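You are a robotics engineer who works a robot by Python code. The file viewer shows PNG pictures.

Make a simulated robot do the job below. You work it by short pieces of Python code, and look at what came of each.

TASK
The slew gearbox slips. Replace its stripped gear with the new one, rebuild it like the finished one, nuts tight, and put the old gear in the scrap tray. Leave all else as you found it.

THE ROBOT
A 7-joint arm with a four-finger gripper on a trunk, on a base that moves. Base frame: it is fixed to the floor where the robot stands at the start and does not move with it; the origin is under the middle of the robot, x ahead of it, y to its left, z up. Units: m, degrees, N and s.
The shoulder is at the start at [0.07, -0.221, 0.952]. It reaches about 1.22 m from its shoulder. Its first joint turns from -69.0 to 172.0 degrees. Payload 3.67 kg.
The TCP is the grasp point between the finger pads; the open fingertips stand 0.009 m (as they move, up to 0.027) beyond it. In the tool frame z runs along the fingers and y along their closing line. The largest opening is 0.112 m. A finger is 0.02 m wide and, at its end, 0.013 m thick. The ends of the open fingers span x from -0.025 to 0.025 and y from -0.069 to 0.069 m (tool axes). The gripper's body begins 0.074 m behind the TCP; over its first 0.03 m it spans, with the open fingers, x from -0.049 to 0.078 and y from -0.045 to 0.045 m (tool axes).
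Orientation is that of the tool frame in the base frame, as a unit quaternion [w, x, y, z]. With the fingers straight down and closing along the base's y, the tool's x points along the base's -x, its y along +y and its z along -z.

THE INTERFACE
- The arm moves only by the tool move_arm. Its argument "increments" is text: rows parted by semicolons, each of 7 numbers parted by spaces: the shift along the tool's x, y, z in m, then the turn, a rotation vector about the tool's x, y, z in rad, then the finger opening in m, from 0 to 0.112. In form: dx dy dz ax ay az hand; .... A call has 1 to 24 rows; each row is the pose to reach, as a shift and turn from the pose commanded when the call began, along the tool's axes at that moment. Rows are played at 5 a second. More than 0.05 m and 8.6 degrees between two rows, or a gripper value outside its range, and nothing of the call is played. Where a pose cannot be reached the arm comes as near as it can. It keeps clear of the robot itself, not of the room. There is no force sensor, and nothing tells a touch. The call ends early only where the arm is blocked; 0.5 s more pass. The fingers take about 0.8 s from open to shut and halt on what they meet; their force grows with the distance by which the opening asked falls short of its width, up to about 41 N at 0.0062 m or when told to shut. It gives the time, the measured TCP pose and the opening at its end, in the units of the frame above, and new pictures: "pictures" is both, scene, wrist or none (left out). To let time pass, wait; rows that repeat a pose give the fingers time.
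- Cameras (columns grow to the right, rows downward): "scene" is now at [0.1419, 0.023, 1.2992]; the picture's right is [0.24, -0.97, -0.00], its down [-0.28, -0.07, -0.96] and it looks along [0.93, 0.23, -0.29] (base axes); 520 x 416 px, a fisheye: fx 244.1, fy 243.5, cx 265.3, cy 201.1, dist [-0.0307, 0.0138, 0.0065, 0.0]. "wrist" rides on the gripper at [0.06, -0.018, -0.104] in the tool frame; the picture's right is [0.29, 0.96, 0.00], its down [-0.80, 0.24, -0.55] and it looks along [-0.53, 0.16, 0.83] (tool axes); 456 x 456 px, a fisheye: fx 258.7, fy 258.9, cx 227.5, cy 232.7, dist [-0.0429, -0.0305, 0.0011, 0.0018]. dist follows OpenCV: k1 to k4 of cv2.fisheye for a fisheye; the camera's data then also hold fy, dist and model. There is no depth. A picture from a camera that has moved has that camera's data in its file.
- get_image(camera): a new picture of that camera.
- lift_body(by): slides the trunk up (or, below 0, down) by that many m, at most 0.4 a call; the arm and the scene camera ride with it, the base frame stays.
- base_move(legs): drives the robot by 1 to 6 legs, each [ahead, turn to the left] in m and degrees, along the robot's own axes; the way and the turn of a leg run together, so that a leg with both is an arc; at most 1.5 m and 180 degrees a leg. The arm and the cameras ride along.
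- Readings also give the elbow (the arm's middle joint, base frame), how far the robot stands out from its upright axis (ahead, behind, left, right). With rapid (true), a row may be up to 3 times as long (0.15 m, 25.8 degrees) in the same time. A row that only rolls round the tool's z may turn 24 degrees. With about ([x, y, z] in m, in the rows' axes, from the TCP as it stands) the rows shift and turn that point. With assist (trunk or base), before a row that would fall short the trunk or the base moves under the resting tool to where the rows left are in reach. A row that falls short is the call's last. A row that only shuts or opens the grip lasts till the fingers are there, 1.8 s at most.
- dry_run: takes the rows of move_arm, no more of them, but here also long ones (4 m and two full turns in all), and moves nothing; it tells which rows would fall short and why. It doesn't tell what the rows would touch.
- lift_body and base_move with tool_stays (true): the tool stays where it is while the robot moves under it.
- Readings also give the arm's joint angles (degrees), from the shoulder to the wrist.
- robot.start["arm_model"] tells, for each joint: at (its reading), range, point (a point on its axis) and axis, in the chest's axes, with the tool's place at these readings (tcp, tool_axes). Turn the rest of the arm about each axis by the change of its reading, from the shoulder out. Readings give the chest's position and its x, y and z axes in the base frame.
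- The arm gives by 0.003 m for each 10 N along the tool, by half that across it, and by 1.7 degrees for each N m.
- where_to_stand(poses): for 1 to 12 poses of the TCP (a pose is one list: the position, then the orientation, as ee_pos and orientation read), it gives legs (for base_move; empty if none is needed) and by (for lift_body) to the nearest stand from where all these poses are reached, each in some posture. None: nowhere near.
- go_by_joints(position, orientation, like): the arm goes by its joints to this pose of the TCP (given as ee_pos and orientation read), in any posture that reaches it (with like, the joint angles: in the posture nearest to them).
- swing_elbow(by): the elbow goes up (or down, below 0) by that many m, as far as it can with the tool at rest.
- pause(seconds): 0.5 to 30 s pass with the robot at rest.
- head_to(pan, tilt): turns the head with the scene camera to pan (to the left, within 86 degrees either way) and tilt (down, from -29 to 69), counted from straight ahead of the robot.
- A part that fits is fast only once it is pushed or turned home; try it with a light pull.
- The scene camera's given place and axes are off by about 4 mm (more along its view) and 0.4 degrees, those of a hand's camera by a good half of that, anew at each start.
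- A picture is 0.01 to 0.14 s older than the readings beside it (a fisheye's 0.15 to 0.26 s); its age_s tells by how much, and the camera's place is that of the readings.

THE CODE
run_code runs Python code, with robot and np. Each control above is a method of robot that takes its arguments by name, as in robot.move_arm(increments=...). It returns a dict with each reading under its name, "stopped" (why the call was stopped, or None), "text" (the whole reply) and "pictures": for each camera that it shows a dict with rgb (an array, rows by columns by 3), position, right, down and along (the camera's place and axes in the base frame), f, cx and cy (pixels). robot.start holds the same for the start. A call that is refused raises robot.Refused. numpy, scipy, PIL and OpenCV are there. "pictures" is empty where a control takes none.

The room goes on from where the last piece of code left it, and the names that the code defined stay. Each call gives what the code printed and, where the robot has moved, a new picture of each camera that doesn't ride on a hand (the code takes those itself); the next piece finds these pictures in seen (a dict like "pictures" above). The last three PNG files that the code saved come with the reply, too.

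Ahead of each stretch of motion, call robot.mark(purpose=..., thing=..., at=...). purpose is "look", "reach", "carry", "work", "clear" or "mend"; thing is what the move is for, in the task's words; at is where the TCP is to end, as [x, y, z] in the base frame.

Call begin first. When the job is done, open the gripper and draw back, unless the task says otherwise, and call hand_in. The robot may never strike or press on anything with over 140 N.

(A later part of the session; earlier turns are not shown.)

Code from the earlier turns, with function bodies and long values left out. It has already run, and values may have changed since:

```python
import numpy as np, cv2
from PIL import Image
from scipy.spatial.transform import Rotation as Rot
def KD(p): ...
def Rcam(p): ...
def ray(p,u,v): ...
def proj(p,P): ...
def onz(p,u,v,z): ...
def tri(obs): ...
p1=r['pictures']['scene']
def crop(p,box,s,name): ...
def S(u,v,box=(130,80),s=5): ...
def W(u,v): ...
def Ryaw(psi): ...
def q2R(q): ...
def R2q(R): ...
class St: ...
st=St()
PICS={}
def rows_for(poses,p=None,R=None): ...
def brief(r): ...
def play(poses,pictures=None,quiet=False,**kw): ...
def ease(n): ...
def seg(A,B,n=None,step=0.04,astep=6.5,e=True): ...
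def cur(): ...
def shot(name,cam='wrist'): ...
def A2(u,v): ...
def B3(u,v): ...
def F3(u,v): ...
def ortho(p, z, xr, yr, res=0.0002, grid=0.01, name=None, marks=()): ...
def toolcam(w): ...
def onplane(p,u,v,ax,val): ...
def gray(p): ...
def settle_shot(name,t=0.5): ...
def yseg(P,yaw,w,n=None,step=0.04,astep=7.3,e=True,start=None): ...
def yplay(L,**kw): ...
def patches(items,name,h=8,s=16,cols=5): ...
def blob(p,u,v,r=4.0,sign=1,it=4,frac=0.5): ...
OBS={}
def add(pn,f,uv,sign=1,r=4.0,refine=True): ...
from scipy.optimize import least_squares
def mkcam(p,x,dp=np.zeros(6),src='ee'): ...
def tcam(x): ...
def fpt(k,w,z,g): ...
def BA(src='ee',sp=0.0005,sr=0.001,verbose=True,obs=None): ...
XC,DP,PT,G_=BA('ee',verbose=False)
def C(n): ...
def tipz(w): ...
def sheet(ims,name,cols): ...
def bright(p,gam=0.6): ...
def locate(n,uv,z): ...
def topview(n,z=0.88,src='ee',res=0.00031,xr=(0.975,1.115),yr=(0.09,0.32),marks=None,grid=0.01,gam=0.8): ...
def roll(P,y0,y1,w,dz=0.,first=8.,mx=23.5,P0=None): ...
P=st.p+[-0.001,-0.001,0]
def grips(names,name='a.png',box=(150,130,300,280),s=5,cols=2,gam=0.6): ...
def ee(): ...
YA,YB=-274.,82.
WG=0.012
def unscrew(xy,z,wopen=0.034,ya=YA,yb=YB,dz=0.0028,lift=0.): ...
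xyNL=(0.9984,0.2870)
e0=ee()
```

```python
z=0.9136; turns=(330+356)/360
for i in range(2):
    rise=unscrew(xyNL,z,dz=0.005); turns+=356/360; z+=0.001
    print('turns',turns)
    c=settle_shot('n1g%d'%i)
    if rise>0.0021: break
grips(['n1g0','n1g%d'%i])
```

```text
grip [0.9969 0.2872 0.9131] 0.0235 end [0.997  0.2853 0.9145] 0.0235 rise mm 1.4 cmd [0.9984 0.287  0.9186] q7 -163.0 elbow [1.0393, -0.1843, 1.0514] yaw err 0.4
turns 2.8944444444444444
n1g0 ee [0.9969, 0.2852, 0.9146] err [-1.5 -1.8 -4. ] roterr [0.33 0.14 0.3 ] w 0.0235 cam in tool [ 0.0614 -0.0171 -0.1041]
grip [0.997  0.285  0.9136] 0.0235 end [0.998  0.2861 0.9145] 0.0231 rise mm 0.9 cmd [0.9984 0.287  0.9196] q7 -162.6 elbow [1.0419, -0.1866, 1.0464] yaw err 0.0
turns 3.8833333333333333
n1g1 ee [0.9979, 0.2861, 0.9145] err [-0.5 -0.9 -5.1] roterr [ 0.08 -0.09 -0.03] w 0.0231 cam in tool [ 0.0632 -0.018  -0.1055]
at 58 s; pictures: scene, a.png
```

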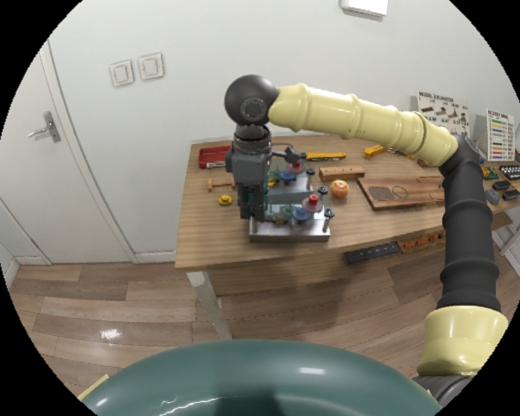

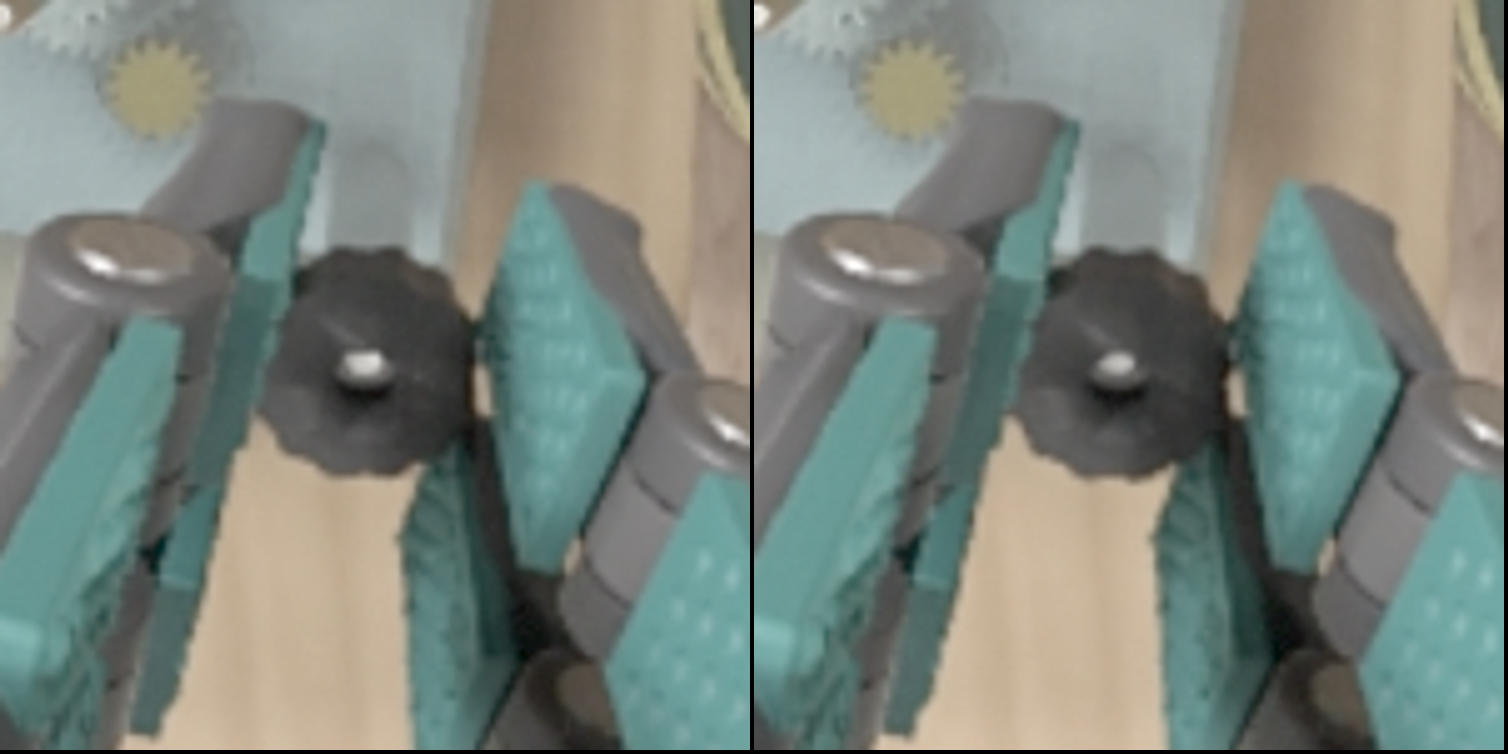

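```python
grips(['n1c','n1d','n1e','n1f','n1g0','n1g1'],box=(195,175,255,235),s=8,cols=3,gam=0.5)
c=PICS['n1g1']; crop(bright(c,0.8),(0,0,456,300),3,'b.png')
def pnp(n,feats,z0=None,verbose=True):
    p=PICS[n]; c0=mkcam(p,XC); obs=[]
    for f in feats:
        uv=proj(c0,PT[f]); obs.append(blob(p,*uv,r=4.5,sign=-1 if f in('R','new') else 1))
    obs=np.array(obs); X=np.array([PT[f] for f in feats])
    s=least_squares(lambda d:np.r_[((proj(mkcam(p,XC,d),X)-obs)/0.3).ravel(),d[:3]/0.002,d[3:]/0.0015],np.zeros(6),x_scale=0.001,loss='soft_l1')
    if verbose: print(n,'true pos',p['ee']+s.x[:3],'d',np.round(s.x[:3]*1000,2),np.round(np.degrees(s.x[3:]),2),'res',np.round(proj(mkcam(p,XC,s.x),X)-obs,1).tolist())
    DP[n]=s.x
    return s.x
for n in ['n1b','n1c','n1d','n1e','n1f','n1g0','n1g1']:
    pnp(n,['W','Y','G','B','FL'])
```

```text
n1b true pos [0.9993 0.2865 0.9119] d [ 1.23  0.22 -0.17] [ 0.    0.   -0.02] res [[0.1, 0.1], [0.5, 0.3], [-0.3, -0.2], [-0.1, 0.1], [-0.2, -0.4]]
n1c true pos [0.9996 0.2865 0.9116] d [ 1.46  0.15 -0.6 ] [ 0.01  0.   -0.11] res [[-0.0, -0.0], [-0.0, 0.3], [0.1, -0.2], [-0.2, 0.3], [0.1, -0.5]]
n1d true pos [0.9991 0.2864 0.9127] d [ 1.99  0.39 -0.62] [ 0.02 -0.   -0.12] res [[0.1, 0.0], [-0.1, 0.1], [-0.0, 0.0], [0.4, -0.0], [-2.1, -0.1]]
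n1e true pos [0.9994 0.2868 0.9159] d [ 1.12  0.69 -0.15] [ 0.01  0.   -0.16] res [[-0.1, 0.1], [0.1, 0.1], [-0.0, -0.0], [0.2, 0.1], [-0.5, -0.4]]
n1f true pos [0.9994 0.2866 0.916 ] d [ 0.7   0.61 -0.6 ] [ 0.01  0.   -0.09] res [[-0.0, 0.2], [0.1, 0.1], [0.0, -0.0], [0.1, 0.1], [-0.4, -0.5]]
n1g0 true pos [0.9991 0.2864 0.9148] d [2.18 1.25 0.21] [ 0.02 -0.   -0.39] res [[-0.1, 0.0], [0.0, 0.2], [-0.0, -0.0], [0.3, 0.1], [-0.8, -0.2]]
n1g1 true pos [0.999  0.2865 0.915 ] d [1.08 0.4  0.51] [ 0.01 -0.   -0.11] res [[0.1, 0.0], [0.0, 0.1], [-0.1, 0.0], [0.3, 0.1], [-1.2, -0.2]]
at 58 s; pictures: a.png, b.png
```

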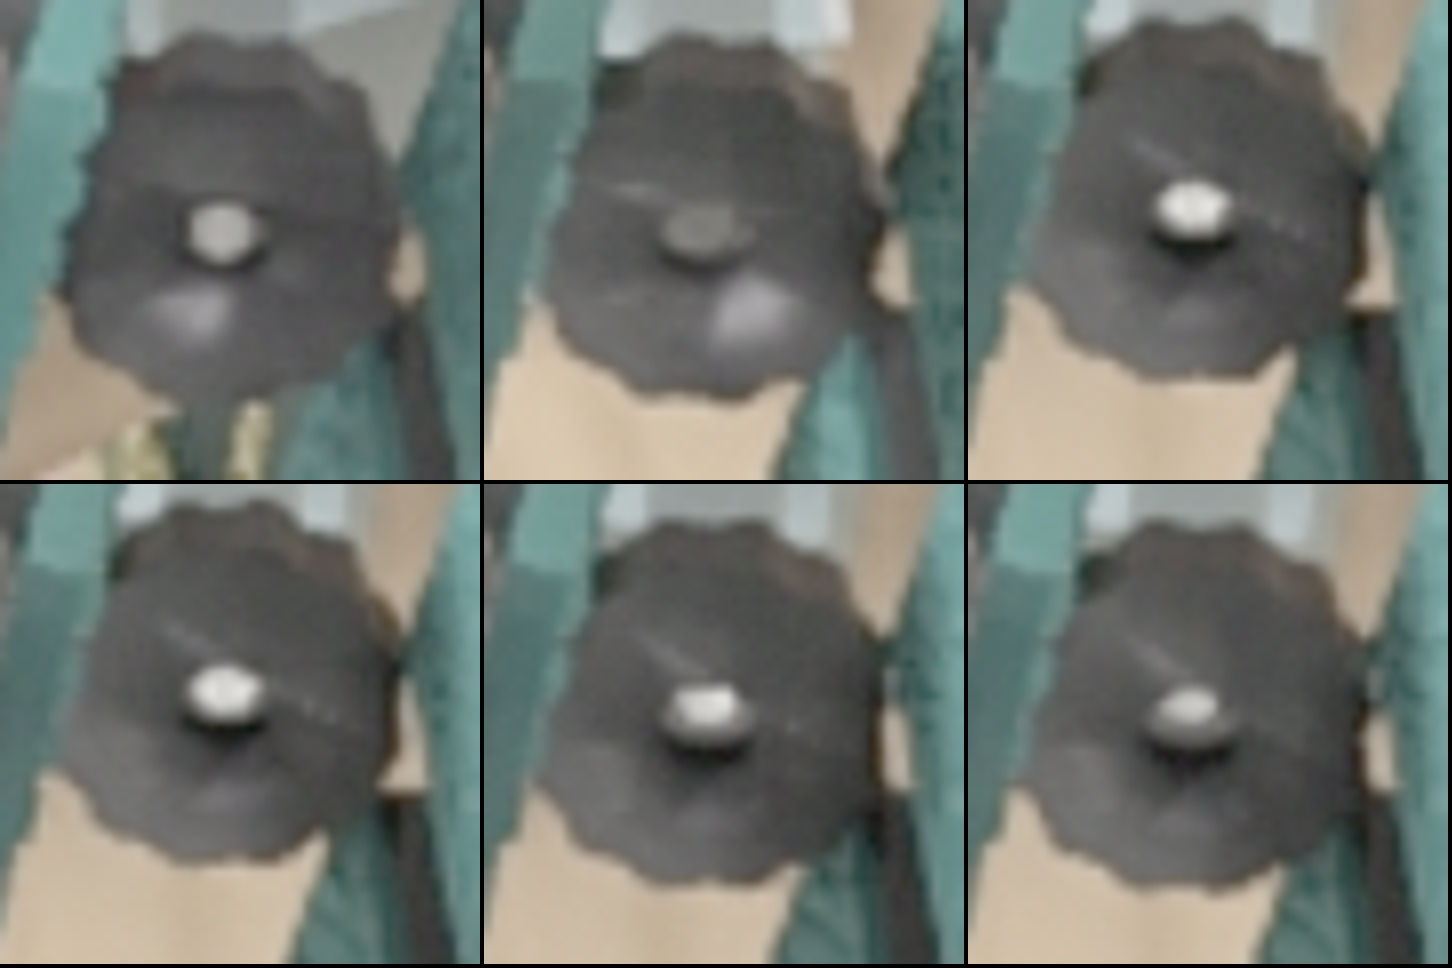

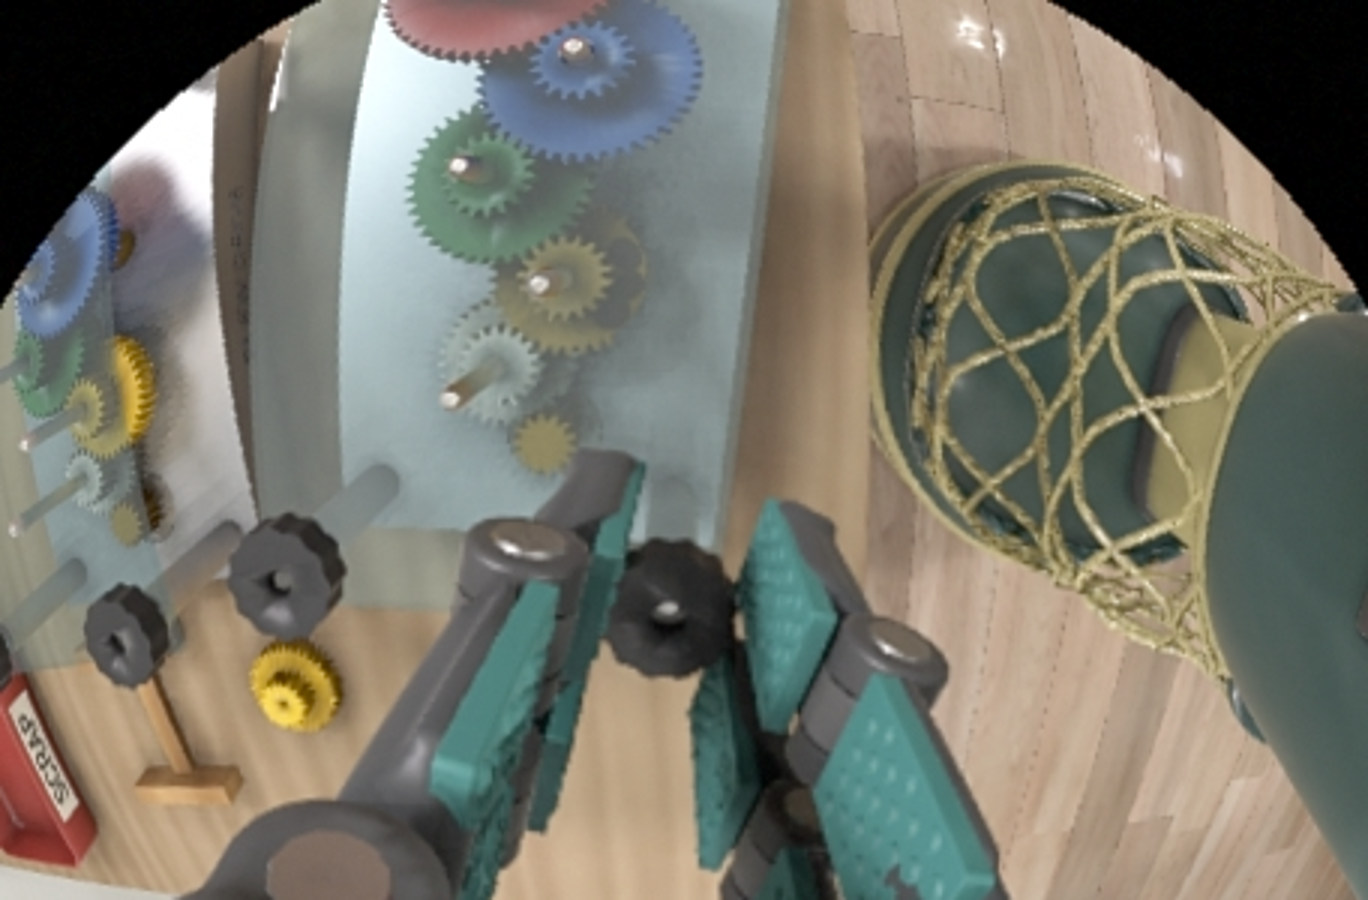

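```python
z=0.9155
for i in range(3):
    rise=unscrew(xyNL,z,dz=0.004); turns+=356/360; z+=0.001
    n='n1h%d'%i; c=settle_shot(n); d=pnp(n,['W','Y','G','B'])
    gap=st.p[2]-(c['ee'][2]+d[2]); print('turns %.2f under aim mm %.1f'%(turns,gap*1000))
    if rise>0.0022 or gap<0.0018: break
grips(['n1g1']+['n1h%d'%k for k in range(i+1)],box=(195,175,255,235),s=6,cols=4,gam=0.5)
```

```text
grip [0.9976 0.285  0.916 ] 0.0242 end [0.9968 0.2844 0.9201] 0.0242 rise mm 4.1 cmd [0.9984 0.287  0.9195] q7 -162.3 elbow [1.042, -0.1839, 1.0471] yaw err -0.0
n1h0 ee [0.9968, 0.2847, 0.9203] err [-1.6 -2.3  0.8] roterr [-0.16  0.01 -0.03] w 0.0242 cam in tool [ 0.0617 -0.0188 -0.1031]
n1h0 true pos [0.9989 0.2862 0.9203] d [ 2.06  1.47 -0.  ] [ 0.01 -0.   -0.07] res [[-0.5, -0.1], [-0.1, 0.1], [0.0, -0.1], [0.9, 0.2]]
turns 4.87 under aim mm -0.8
at 67 s; pictures: scene, a.png
```

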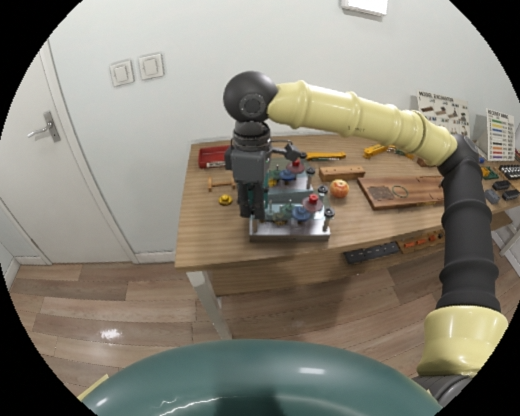

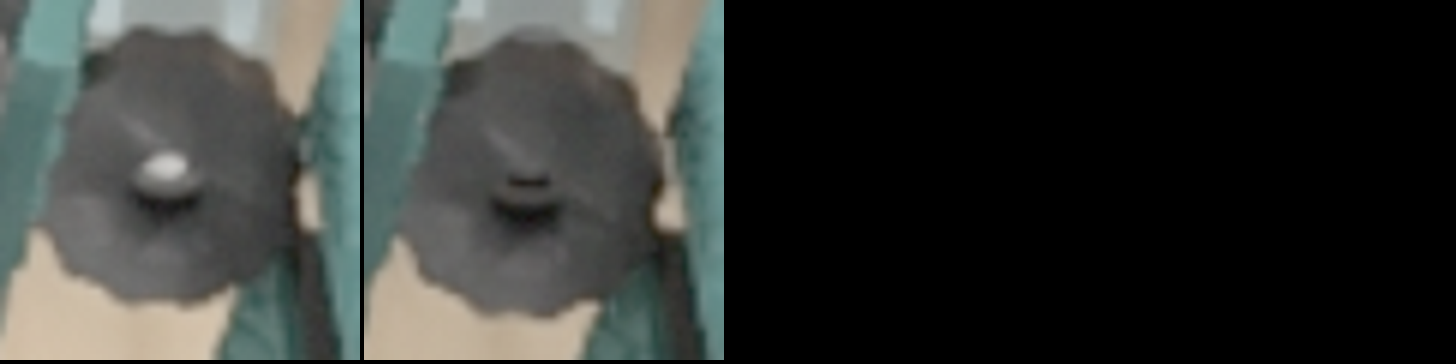

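```python
ex=np.r_[(PT['FL']-PT['NL'])[:2],0]; ex/=np.linalg.norm(ex); ey=np.array([-ex[1],ex[0],0])
NR=onz(C('w3c'),*OBS[('w3c','NR')],0.890); print('NR',NR,np.linalg.norm(NR-PT['NL']),np.degrees(np.arctan2(ex[1],ex[0])),np.degrees(np.arctan2((NR-PT['NL'])[0],-(NR-PT['NL'])[1])))
FR=NR+PT['FL']-PT['NL']
kn=[(PT['NL']+[0,0,.002],S(195,680,(235,145),10)),(PT['FL']+[0,0,.002],S(211,447,(235,145),10)),(NR+[0,0,.002],S(941,683,(235,145),10)),(FR+[0,0,.002],S(880,452,(235,145),10)),(PT['R'],S(786,540,(235,145),10)),(PT['NL2']+[0,0,.002],S(150,310,(235,145),10)),(np.array([0.8983,0.4657,0.7977]),S(228,942)),(PT['new'],S(478,590))]
def scam(p,d):
    c=dict(p); R=Rot.from_rotvec(d[3:]).as_matrix()@Rcam(p); c['position']=p['position']+d[:3]; c['right'],c['down'],c['along']=R[:,0],R[:,1],R[:,2]; return c
s=least_squares(lambda d:np.r_[((proj(scam(p1,d),[k[0] for k in kn])-[k[1] for k in kn])/0.4).ravel(),d[:3]/0.005,d[3:]/0.007],np.zeros(6),x_scale=.001)
DS=s.x; print(DS,np.round(s.fun,1))
ortho(scam(p1,DS),0.797,(0.86,1.46),(-0.28,0.60),0.0006,grid=0.05,name='a.png');
ims=[ortho(C('w3c'),0.797,(0.92,1.25),(-0.2,0.14),0.0005,grid=0.02),ortho(C('w5'),0.797,(0.92,1.25),(-0.2,0.14),0.0005,grid=0.02)]
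sheet(ims,'b.png',2)
```

```text
NR [1.0076 0.1225 0.89  ] 0.16442879533431054 2.613648994878456 2.8585473064574902
[-0.0049 -0.0017  0.0056 -0.0064  0.0088 -0.0017] [-0.1  0.1 -0.4 -0.8  0.   0.2  0.7 -0.1  0.3 -1.  -0.   0.6 -0.5 -0.5  0.1  1.7 -1.  -0.3  1.1 -0.9  1.3 -0.2]
at 67 s; pictures: a.png, b.png
```

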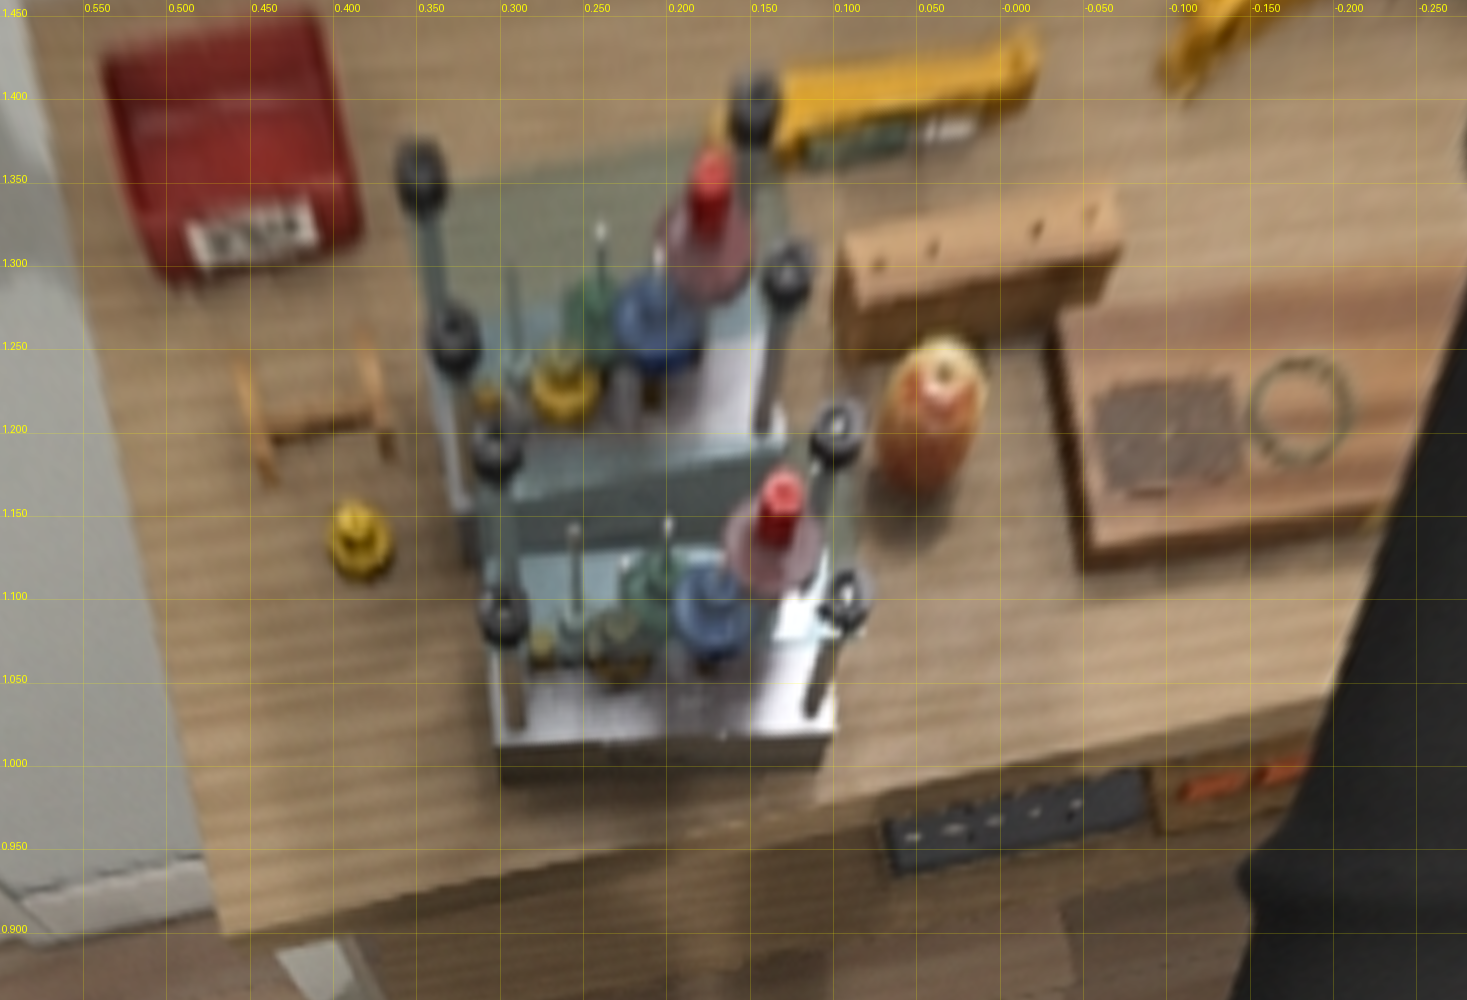

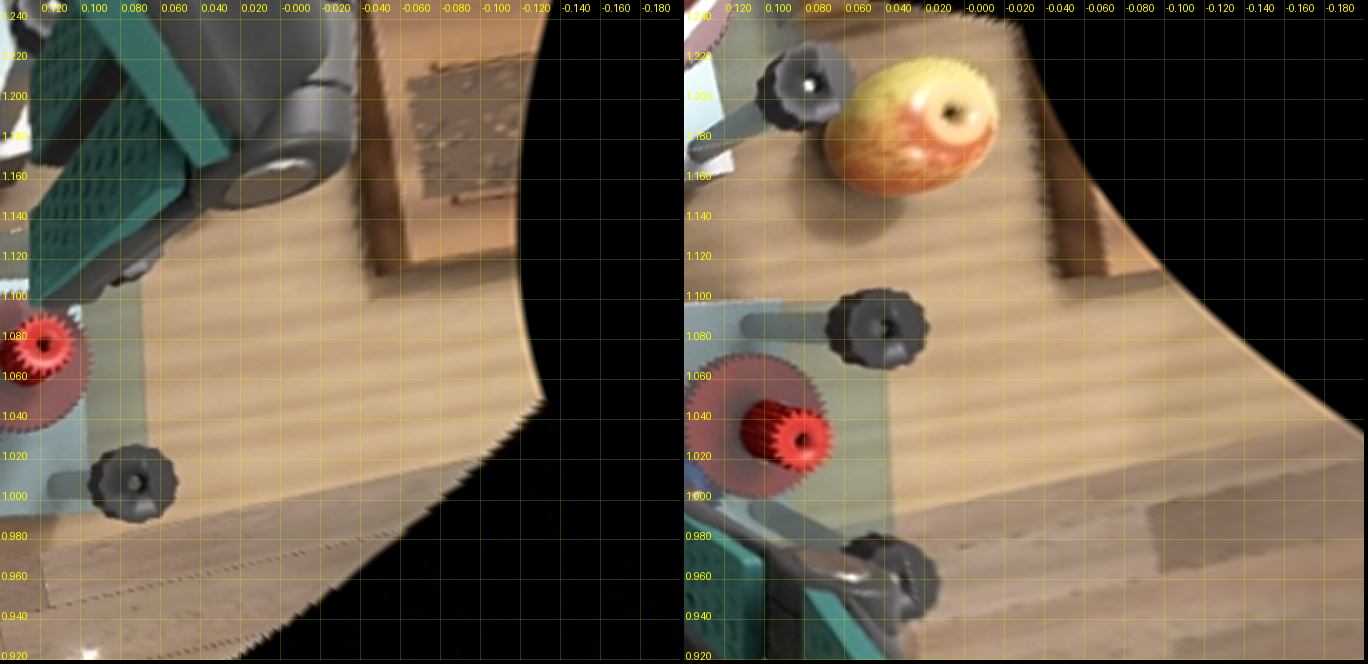

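```python
def path(wps,r=0.012,step=0.035,astep=8.0,slow_end=0.012,slow_start=0.008,vs=0.007,start=None):
    s0=(st.p,st.yaw,st.w) if start is None else start
    V=[np.r_[s0[0],s0[1],s0[2]]]+[np.r_[p,y,w] for p,y,w in wps]
    D=[V[0]]
    def lin(a,b): return [a+(b-a)*t for t in np.linspace(0,1,120)[1:]]
    for i in range(1,len(V)-1):
        a,b,c=V[i-1],V[i],V[i+1]; ri=r[i-1] if np.ndim(r) else r
        fa=min(0.5,ri/max(1e-6,np.linalg.norm((b-a)[:3]))); fc=min(0.5,ri/max(1e-6,np.linalg.norm((c-b)[:3])))
        A=b+(a-b)*fa; Cc=b+(c-b)*fc
        D+=lin(D[-1],A); D+=[(1-t)**2*A+2*t*(1-t)*b+t*t*Cc for t in np.linspace(0,1,40)[1:]]
    D+=lin(D[-1],V[-1]); D=np.array(D)
    dl=np.linalg.norm(np.diff(D[:,:3],axis=0),axis=1); Ls=np.cumsum(dl)-dl/2; Le=dl.sum()-Ls
    v=np.minimum(step,np.minimum(vs+np.maximum(0,Ls-slow_start)*0.9,vs+np.maximum(0,Le-slow_end)*0.7))
    cost=np.r_[0,np.cumsum(np.maximum(np.maximum(dl/v,np.abs(np.diff(D[:,3]))/astep),np.abs(np.diff(D[:,4]))/0.02)+1e-9)]
    n=int(np.ceil(cost[-1])); ts=cost[-1]*np.arange(1,n+1)/n
    O=np.stack([np.interp(ts,cost,D[:,k]) for k in range(5)],1)
    return [(o[:3],o[3],float(np.clip(o[4],0,0.112))) for o in O]
ZT=0.797
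SPOT={'NL':np.array([0.955,0.347])}
x,y=SPOT['NL']; zs=ZT+0.030
L=path([(st.p+[0,0,0.022],st.yaw,WG),([x,y,0.925],20,WG),([x,y,zs+0.03],-30,WG),([x,y,zs],-30,WG)],r=[0.012,0.03,0.012])
print(len(L))
robot.mark(purpose='carry',thing='near-left nut',at=[x,y,zs])
yplay(L)
a=settle_shot('n1i'); crop(bright(a,0.7),(0,0,456,330),3,'a.png'); grips(['n1h0','n1i'],'b.png')
```

```text
19
t 70.7 pos [0.9542, 0.3459, 0.8295] err mm [-0.8 -1.1  2.5] yaw -30.0 tilt 0.4 roterr [ 0.31  0.27 -0.02] w 0.0242 q [109.6, 20.3, 85.4, 127.0, 106.4, 80.6, -45.0] stop None
n1i ee [0.9542, 0.3458, 0.8295] err [-0.8 -1.2  2.5] roterr [ 0.42  0.24 -0.02] w 0.0242 cam in tool [ 0.0615 -0.0202 -0.1034]
at 71 s; pictures: scene, a.png, b.png
```

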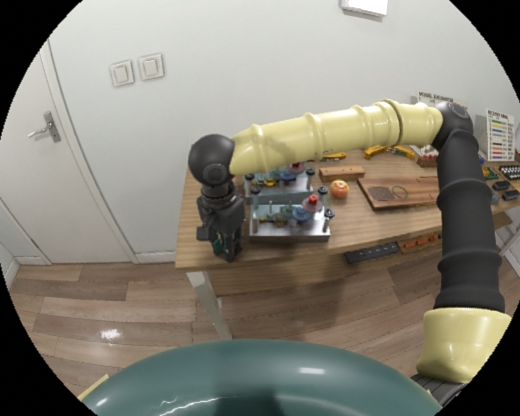

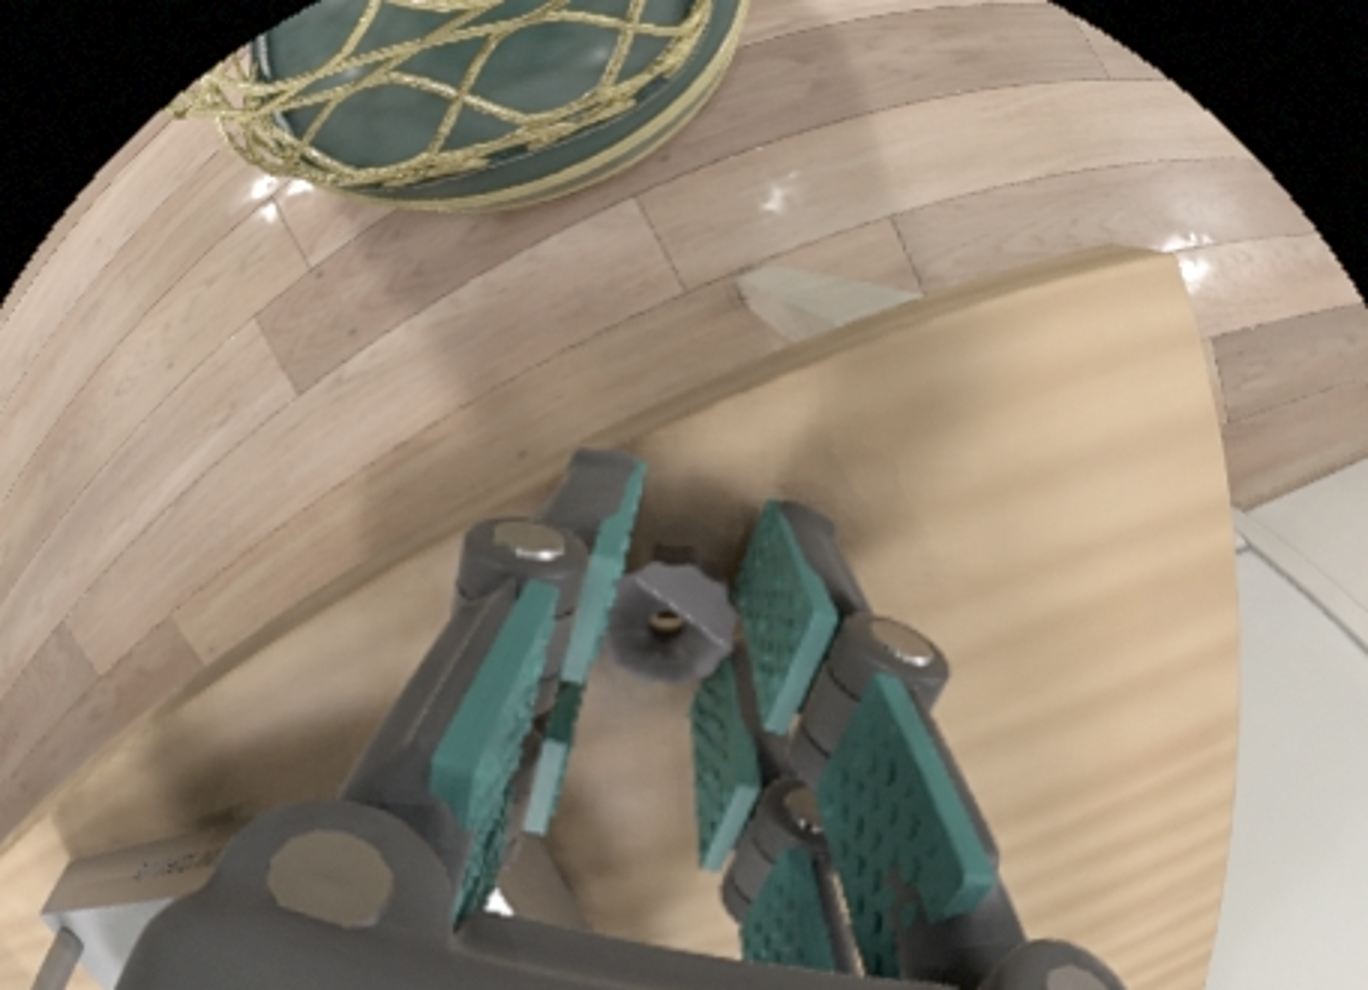

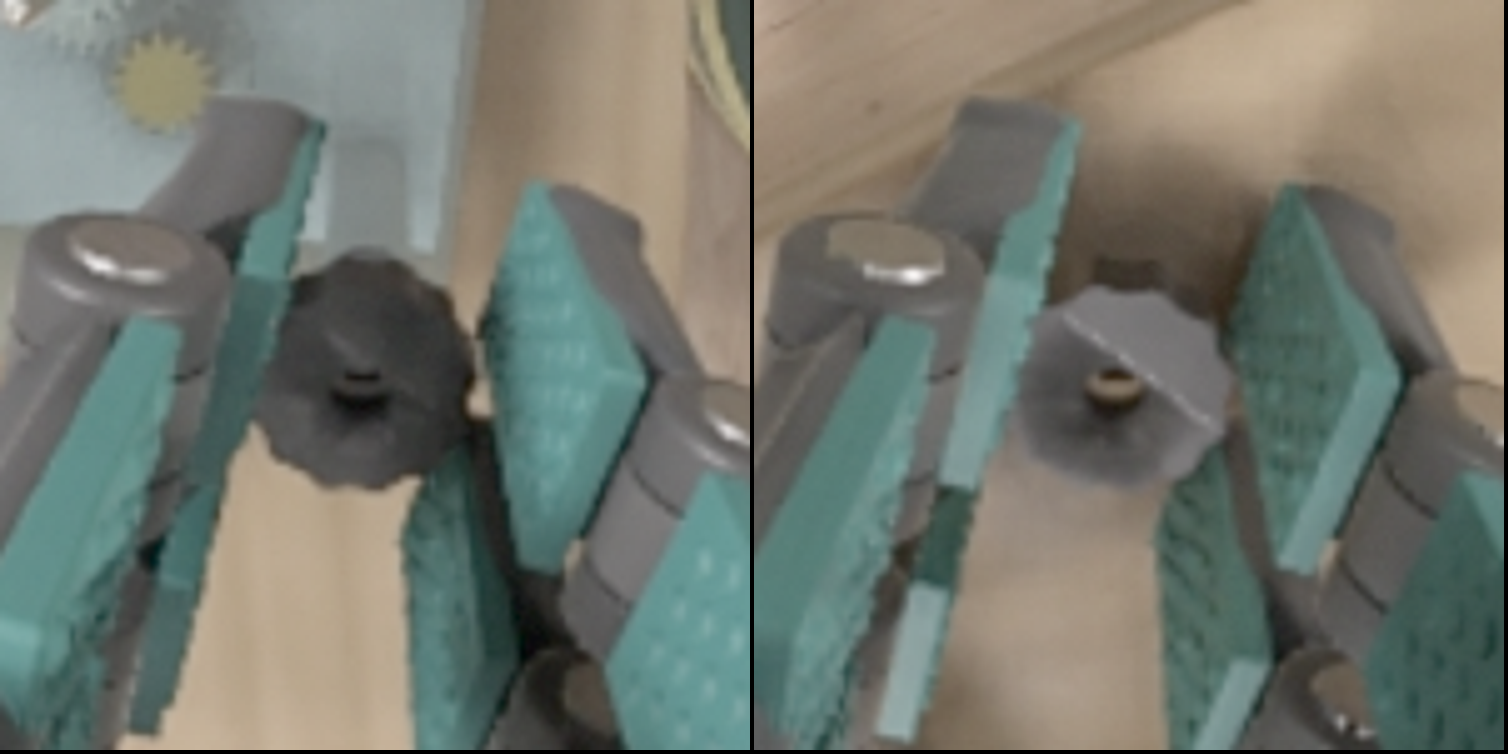

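```python
ZT=0.7995
NUTP={'NL':dict(cmd=st.p.copy(),yaw=st.yaw,ee=ee())}
PT['NR']=NR; PT['FR']=FR
ZG=0.9117
robot.mark(purpose='clear',thing='near-left nut',at=list(st.p+[0,0,0.05]))
yplay([(st.p+[0,0,0.0015],st.yaw,0.030),(st.p+[0,0,0.0015],st.yaw,0.037)],quiet=True)
tg=np.r_[PT['FL'][:2]+[0,0.0005],ZG+0.0005]
robot.mark(purpose='reach',thing='far-left nut',at=list(tg))
L=path([(st.p+[0,0,0.03],st.yaw,0.037),(np.r_[st.p[:2]+[0.01,0],0.945],-100,0.037),(tg+[0,0,0.033],YA+8,0.035),(tg,YA,0.035)],r=[0.012,0.03,0.016],astep=18)
print(len(L)); yplay(L,rapid=True)
a=settle_shot('n2a'); pnp('n2a',['W','Y','G']); crop(bright(a,0.7),(0,0,456,330),3,'a.png')
```

```text
19
t 76.1 pos [1.0789, 0.2896, 0.9119] err mm [-0.8 -1.3 -0.3] yaw 86.0 tilt 0.4 roterr [-0.33 -0.15  0.03] w 0.0353 q [148.4, 12.5, 46.2, 114.5, 142.3, 56.5, 156.0] stop None
n2a ee [1.0791, 0.2898, 0.912] err [-0.6 -1.1 -0.2] roterr [-0.33 -0.15  0.03] w 0.0353 cam in tool [ 0.0626 -0.0186 -0.1053]
n2a true pos [1.0819 0.2904 0.912 ] d [ 2.78  0.55 -0.01] [-0.01 -0.   -0.02] res [[-0.2, -0.0], [-0.0, 0.0], [0.2, 0.0]]
at 77 s; pictures: scene, a.png
```

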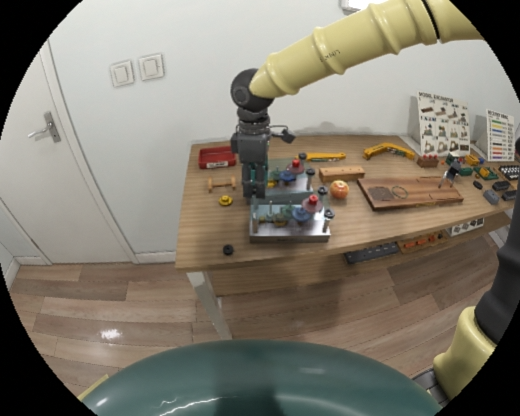

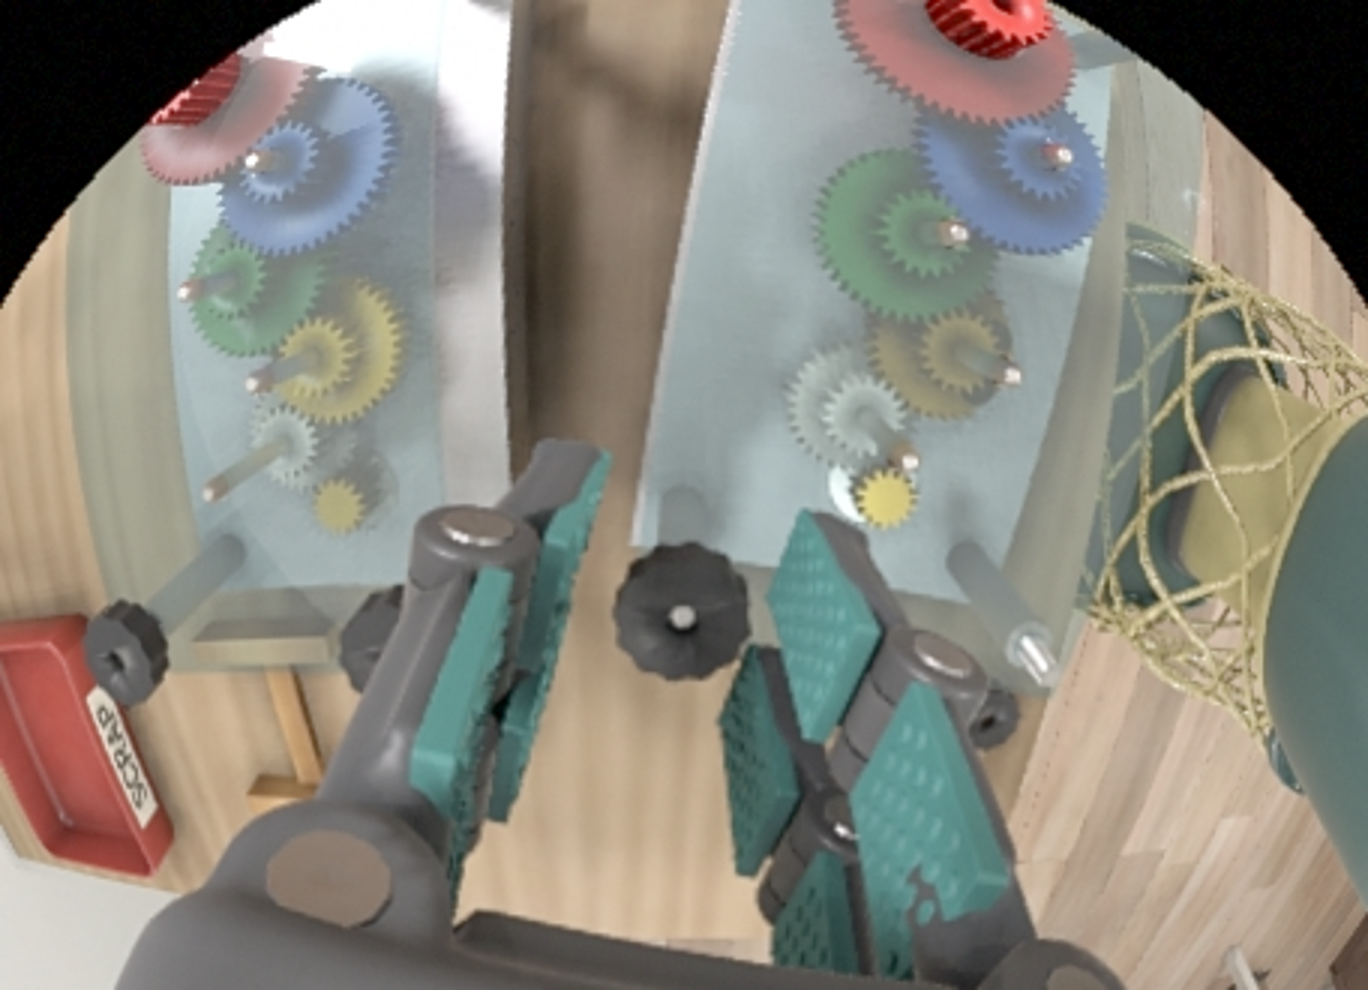

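```python
YA,YB=-281.,85.
def truepos(n): return PICS[n]['ee']+DP[n][:3]
xyFL=(st.p+(PT['FL']-truepos('n2a')))[:2]; print(xyFL)
robot.mark(purpose='work',thing='far-left nut',at=list(np.r_[xyFL,ZG]))
yplay([(np.r_[xyFL,st.p[2]],st.yaw-6,0.032)],quiet=True)
z=st.p[2]
for i in range(4):
    rise=unscrew(xyFL,z,wopen=0.033,ya=YA,yb=YB,dz=0.0015 if i<3 else 0.004); z+=0.0009
    if i in(0,3):
        n='n2b%d'%i; c=settle_shot(n); d=pnp(n,['W','Y','G']); print('under aim',st.p-truepos(n))
grips(['n2b0','n2b3'])
```

```text
[1.0775 0.291 ]
grip [1.0765 0.289  0.9116] 0.0228 end [1.0778 0.2897 0.9122] 0.0228 rise mm 0.6 cmd [1.0775 0.291  0.9137] q7 -172.8 elbow [1.0577, -0.161, 0.9652] yaw err 0.1
n2b0 ee [1.0778, 0.2896, 0.9122] err [ 0.3 -1.4 -1.5] roterr [ 0.23 -0.25  0.06] w 0.0228 cam in tool [ 0.0627 -0.0179 -0.1036]
n2b0 true pos [1.0797 0.2902 0.9131] d [1.91 0.63 0.88] [0.   0.   0.02] res [[0.2, 0.0], [-0.0, 0.2], [-0.2, -0.1]]
under aim [-0.0022  0.0008  0.0006]
grip [1.0766 0.2886 0.9122] 0.0233 end [1.0778 0.2899 0.9134] 0.0233 rise mm 1.2 cmd [1.0775 0.291  0.9146] q7 -172.7 elbow [1.06, -0.1578, 0.9666] yaw err 0.2
grip [1.0776 0.2898 0.9137] 0.0235 end [1.0786 0.2893 0.9158] 0.0235 rise mm 2.1 cmd [1.0775 0.291  0.9155] q7 -172.7 elbow [1.0617, -0.16, 0.9673] yaw err 0.2
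grip [1.0773 0.2897 0.9138] 0.0235 end [1.0768 0.2883 0.917 ] 0.0235 rise mm 3.2 cmd [1.0775 0.291  0.9189] q7 -172.4 elbow [1.0589, -0.1614, 0.9696] yaw err -0.1
n2b3 ee [1.0769, 0.2884, 0.9168] err [-0.6 -2.6 -2.1] roterr [ 0.09  0.24 -0.11] w 0.0235 cam in tool [ 0.0608 -0.0176 -0.1047]
n2b3 true pos [1.0788 0.2896 0.9172] d [1.85 1.21 0.43] [-0.01  0.   -0.02] res [[-0.4, -0.3], [0.2, 0.5], [0.0, -0.0]]
under aim [-0.0013  0.0014  0.0017]
at 112 s; pictures: scene, a.png
```

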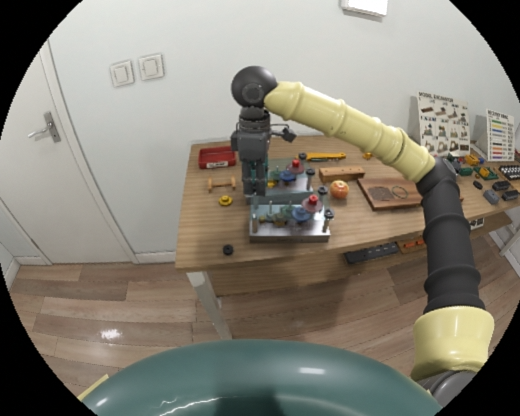

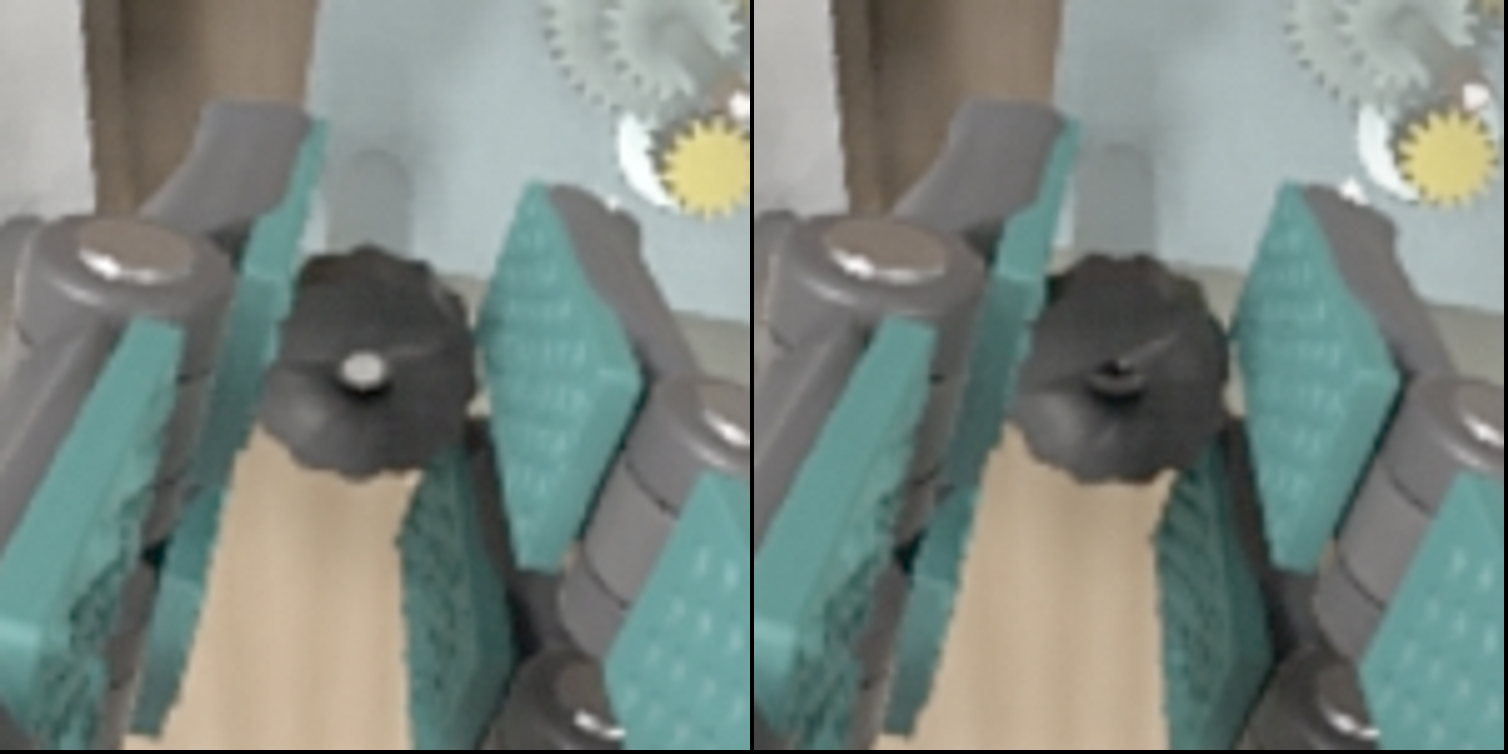

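```python
def lift_check(d=0.004):
    e0=ee(); yplay([(st.p+[0,0,d/2],st.yaw,WG),(st.p+[0,0,d],st.yaw,WG)],quiet=True); 
    r=robot.pause(seconds=0.5); st.last=r
    g=(ee()-e0)[2]; print('lifted mm %.1f of %.1f'%(g*1000,d*1000)); return g>0.55*d
def putnut(name,xy,yaw,ymid,zoff=0.030,zt=0.935):
    x,y=xy; zs=ZT+zoff
    L=path([(np.r_[st.p[:2],zt+0.006],st.yaw,WG),([x,y,zt],ymid,WG),([x,y,zs+0.03],yaw,WG),([x,y,zs],yaw,WG)],r=[0.012,0.03,0.012],slow_start=0.004)
    print(len(L)); yplay(L)
    NUTP[name]=dict(cmd=st.p.copy(),yaw=st.yaw,ee=ee())
robot.mark(purpose='carry',thing='far-left nut',at=[0.945,0.397,ZT+0.03])
if lift_check():
    putnut('FL',(0.945,0.397),-20,10,zoff=0.0295)
    a=settle_shot('n2c'); crop(bright(a,0.7),(0,0,456,330),3,'a.png')
```

```text
lifted mm 5.2 of 4.0
18
t 116.8 pos [0.9431, 0.3961, 0.8299] err mm [-1.9 -0.9  0.9] yaw -19.9 tilt 0.1 roterr [ 0.11 -0.02  0.08] w 0.0235 q [108.8, 13.8, 86.7, 123.4, 106.1, 81.0, -51.9] stop None
n2c ee [0.9433, 0.3959, 0.8308] err [-1.7 -1.1  1.8] roterr [ 0.11 -0.02  0.08] w 0.0235 cam in tool [ 0.06   -0.0196 -0.1037]
at 117 s; pictures: scene, a.png
```

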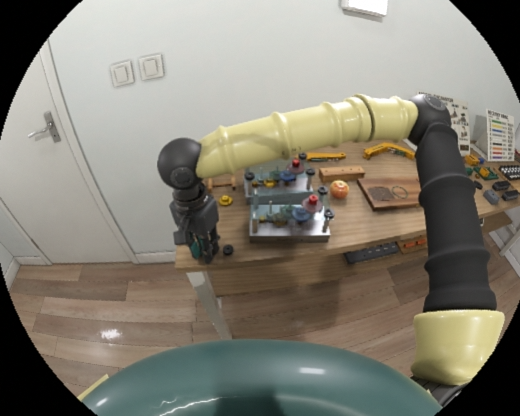

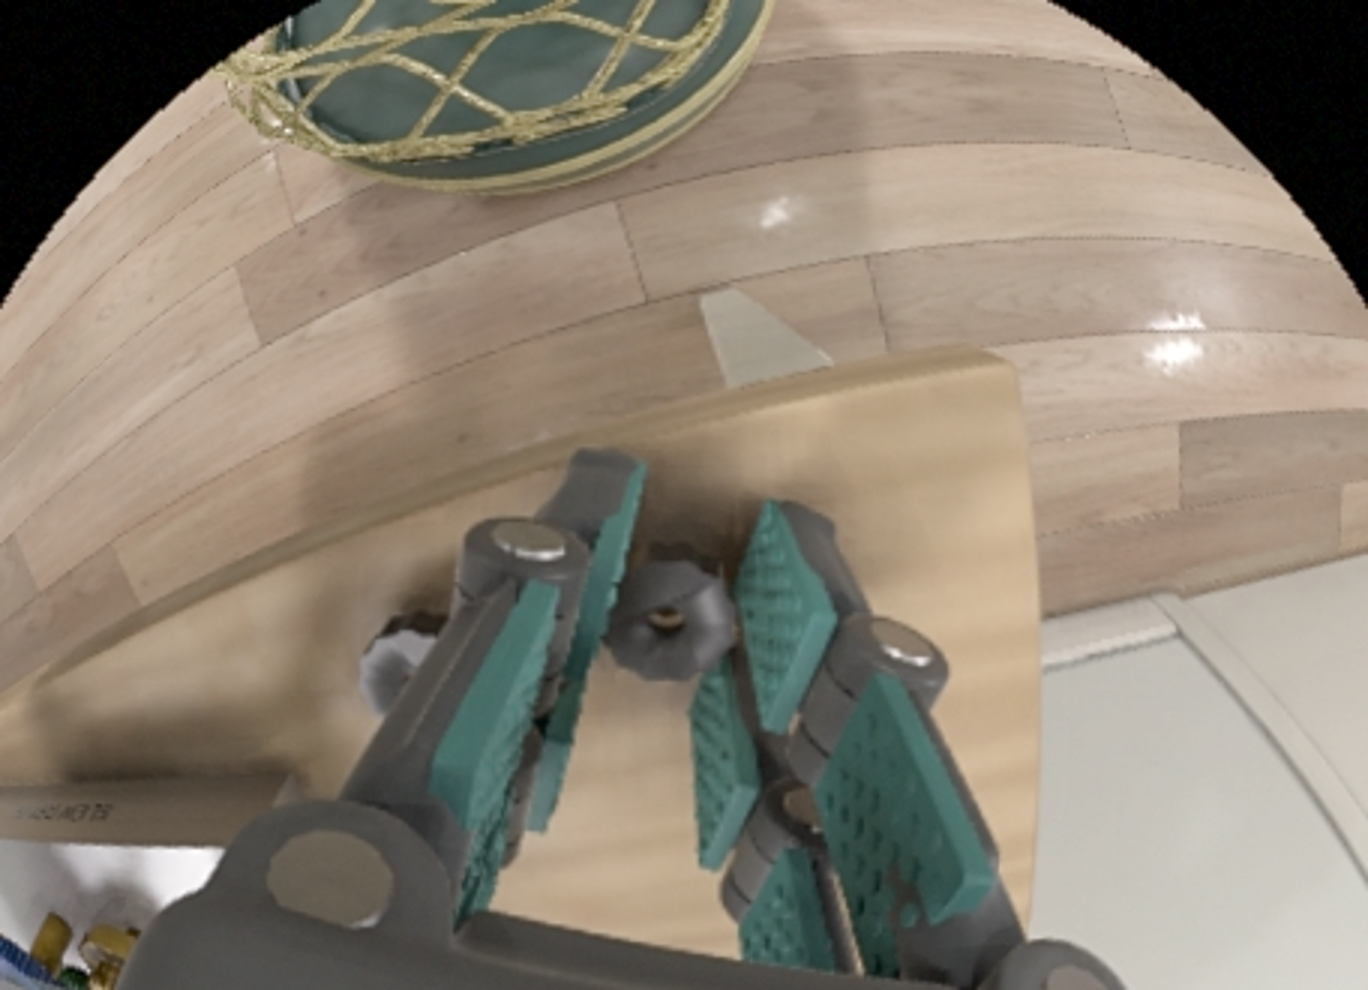

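```python
def letgo(thing,w=0.036,up=0.001):
    robot.mark(purpose='clear',thing=thing,at=list(st.p+[0,0,0.05]))
    P=st.p+[0,0,up]
    yplay([(P,st.yaw,w-0.006),(P,st.yaw,w)],quiet=True)
letgo('far-left nut')
YA,YB=-287.,78.
tg=np.r_[PT['NR'][:2]+[-0.0012,0.0007],ZG+0.0005]
robot.mark(purpose='reach',thing='near-right nut',at=list(tg))
L=path([(st.p+[0,0,0.03],st.yaw,0.036),(np.r_[st.p[:2]+[0.0,-0.01],0.95],-90,0.036),(tg+[0,0,0.035],YA+8,0.035),(tg,YA,0.035)],r=[0.012,0.035,0.018],astep=18)
print(len(L)); r=yplay(L,rapid=True); print([l for l in r['text'].split('\n') if 'allow' in l or 'elbow' in l])
a=settle_shot('n3a'); crop(bright(a,0.7),(0,0,456,400),3,'a.png')
```

```text
21
t 122.7 pos [1.0059, 0.1215, 0.9123] err mm [-0.5 -1.7  0.1] yaw 72.8 tilt 0.2 roterr [ 0.16 -0.02 -0.25] w 0.035 q [159.9, 28.9, 34.9, 131.1, 137.0, 56.1, 164.2] stop None
['elbow: [0.7587, -0.2136, 1.3816]', "joints allow a turn about the tool's z of: [30.0, -360.0]"]
n3a ee [1.006, 0.1216, 0.9124] err [-0.4 -1.6  0.2] roterr [ 0.18  0.14 -0.09] w 0.035 cam in tool [ 0.0622 -0.0182 -0.1034]
at 123 s; pictures: scene, a.png
```

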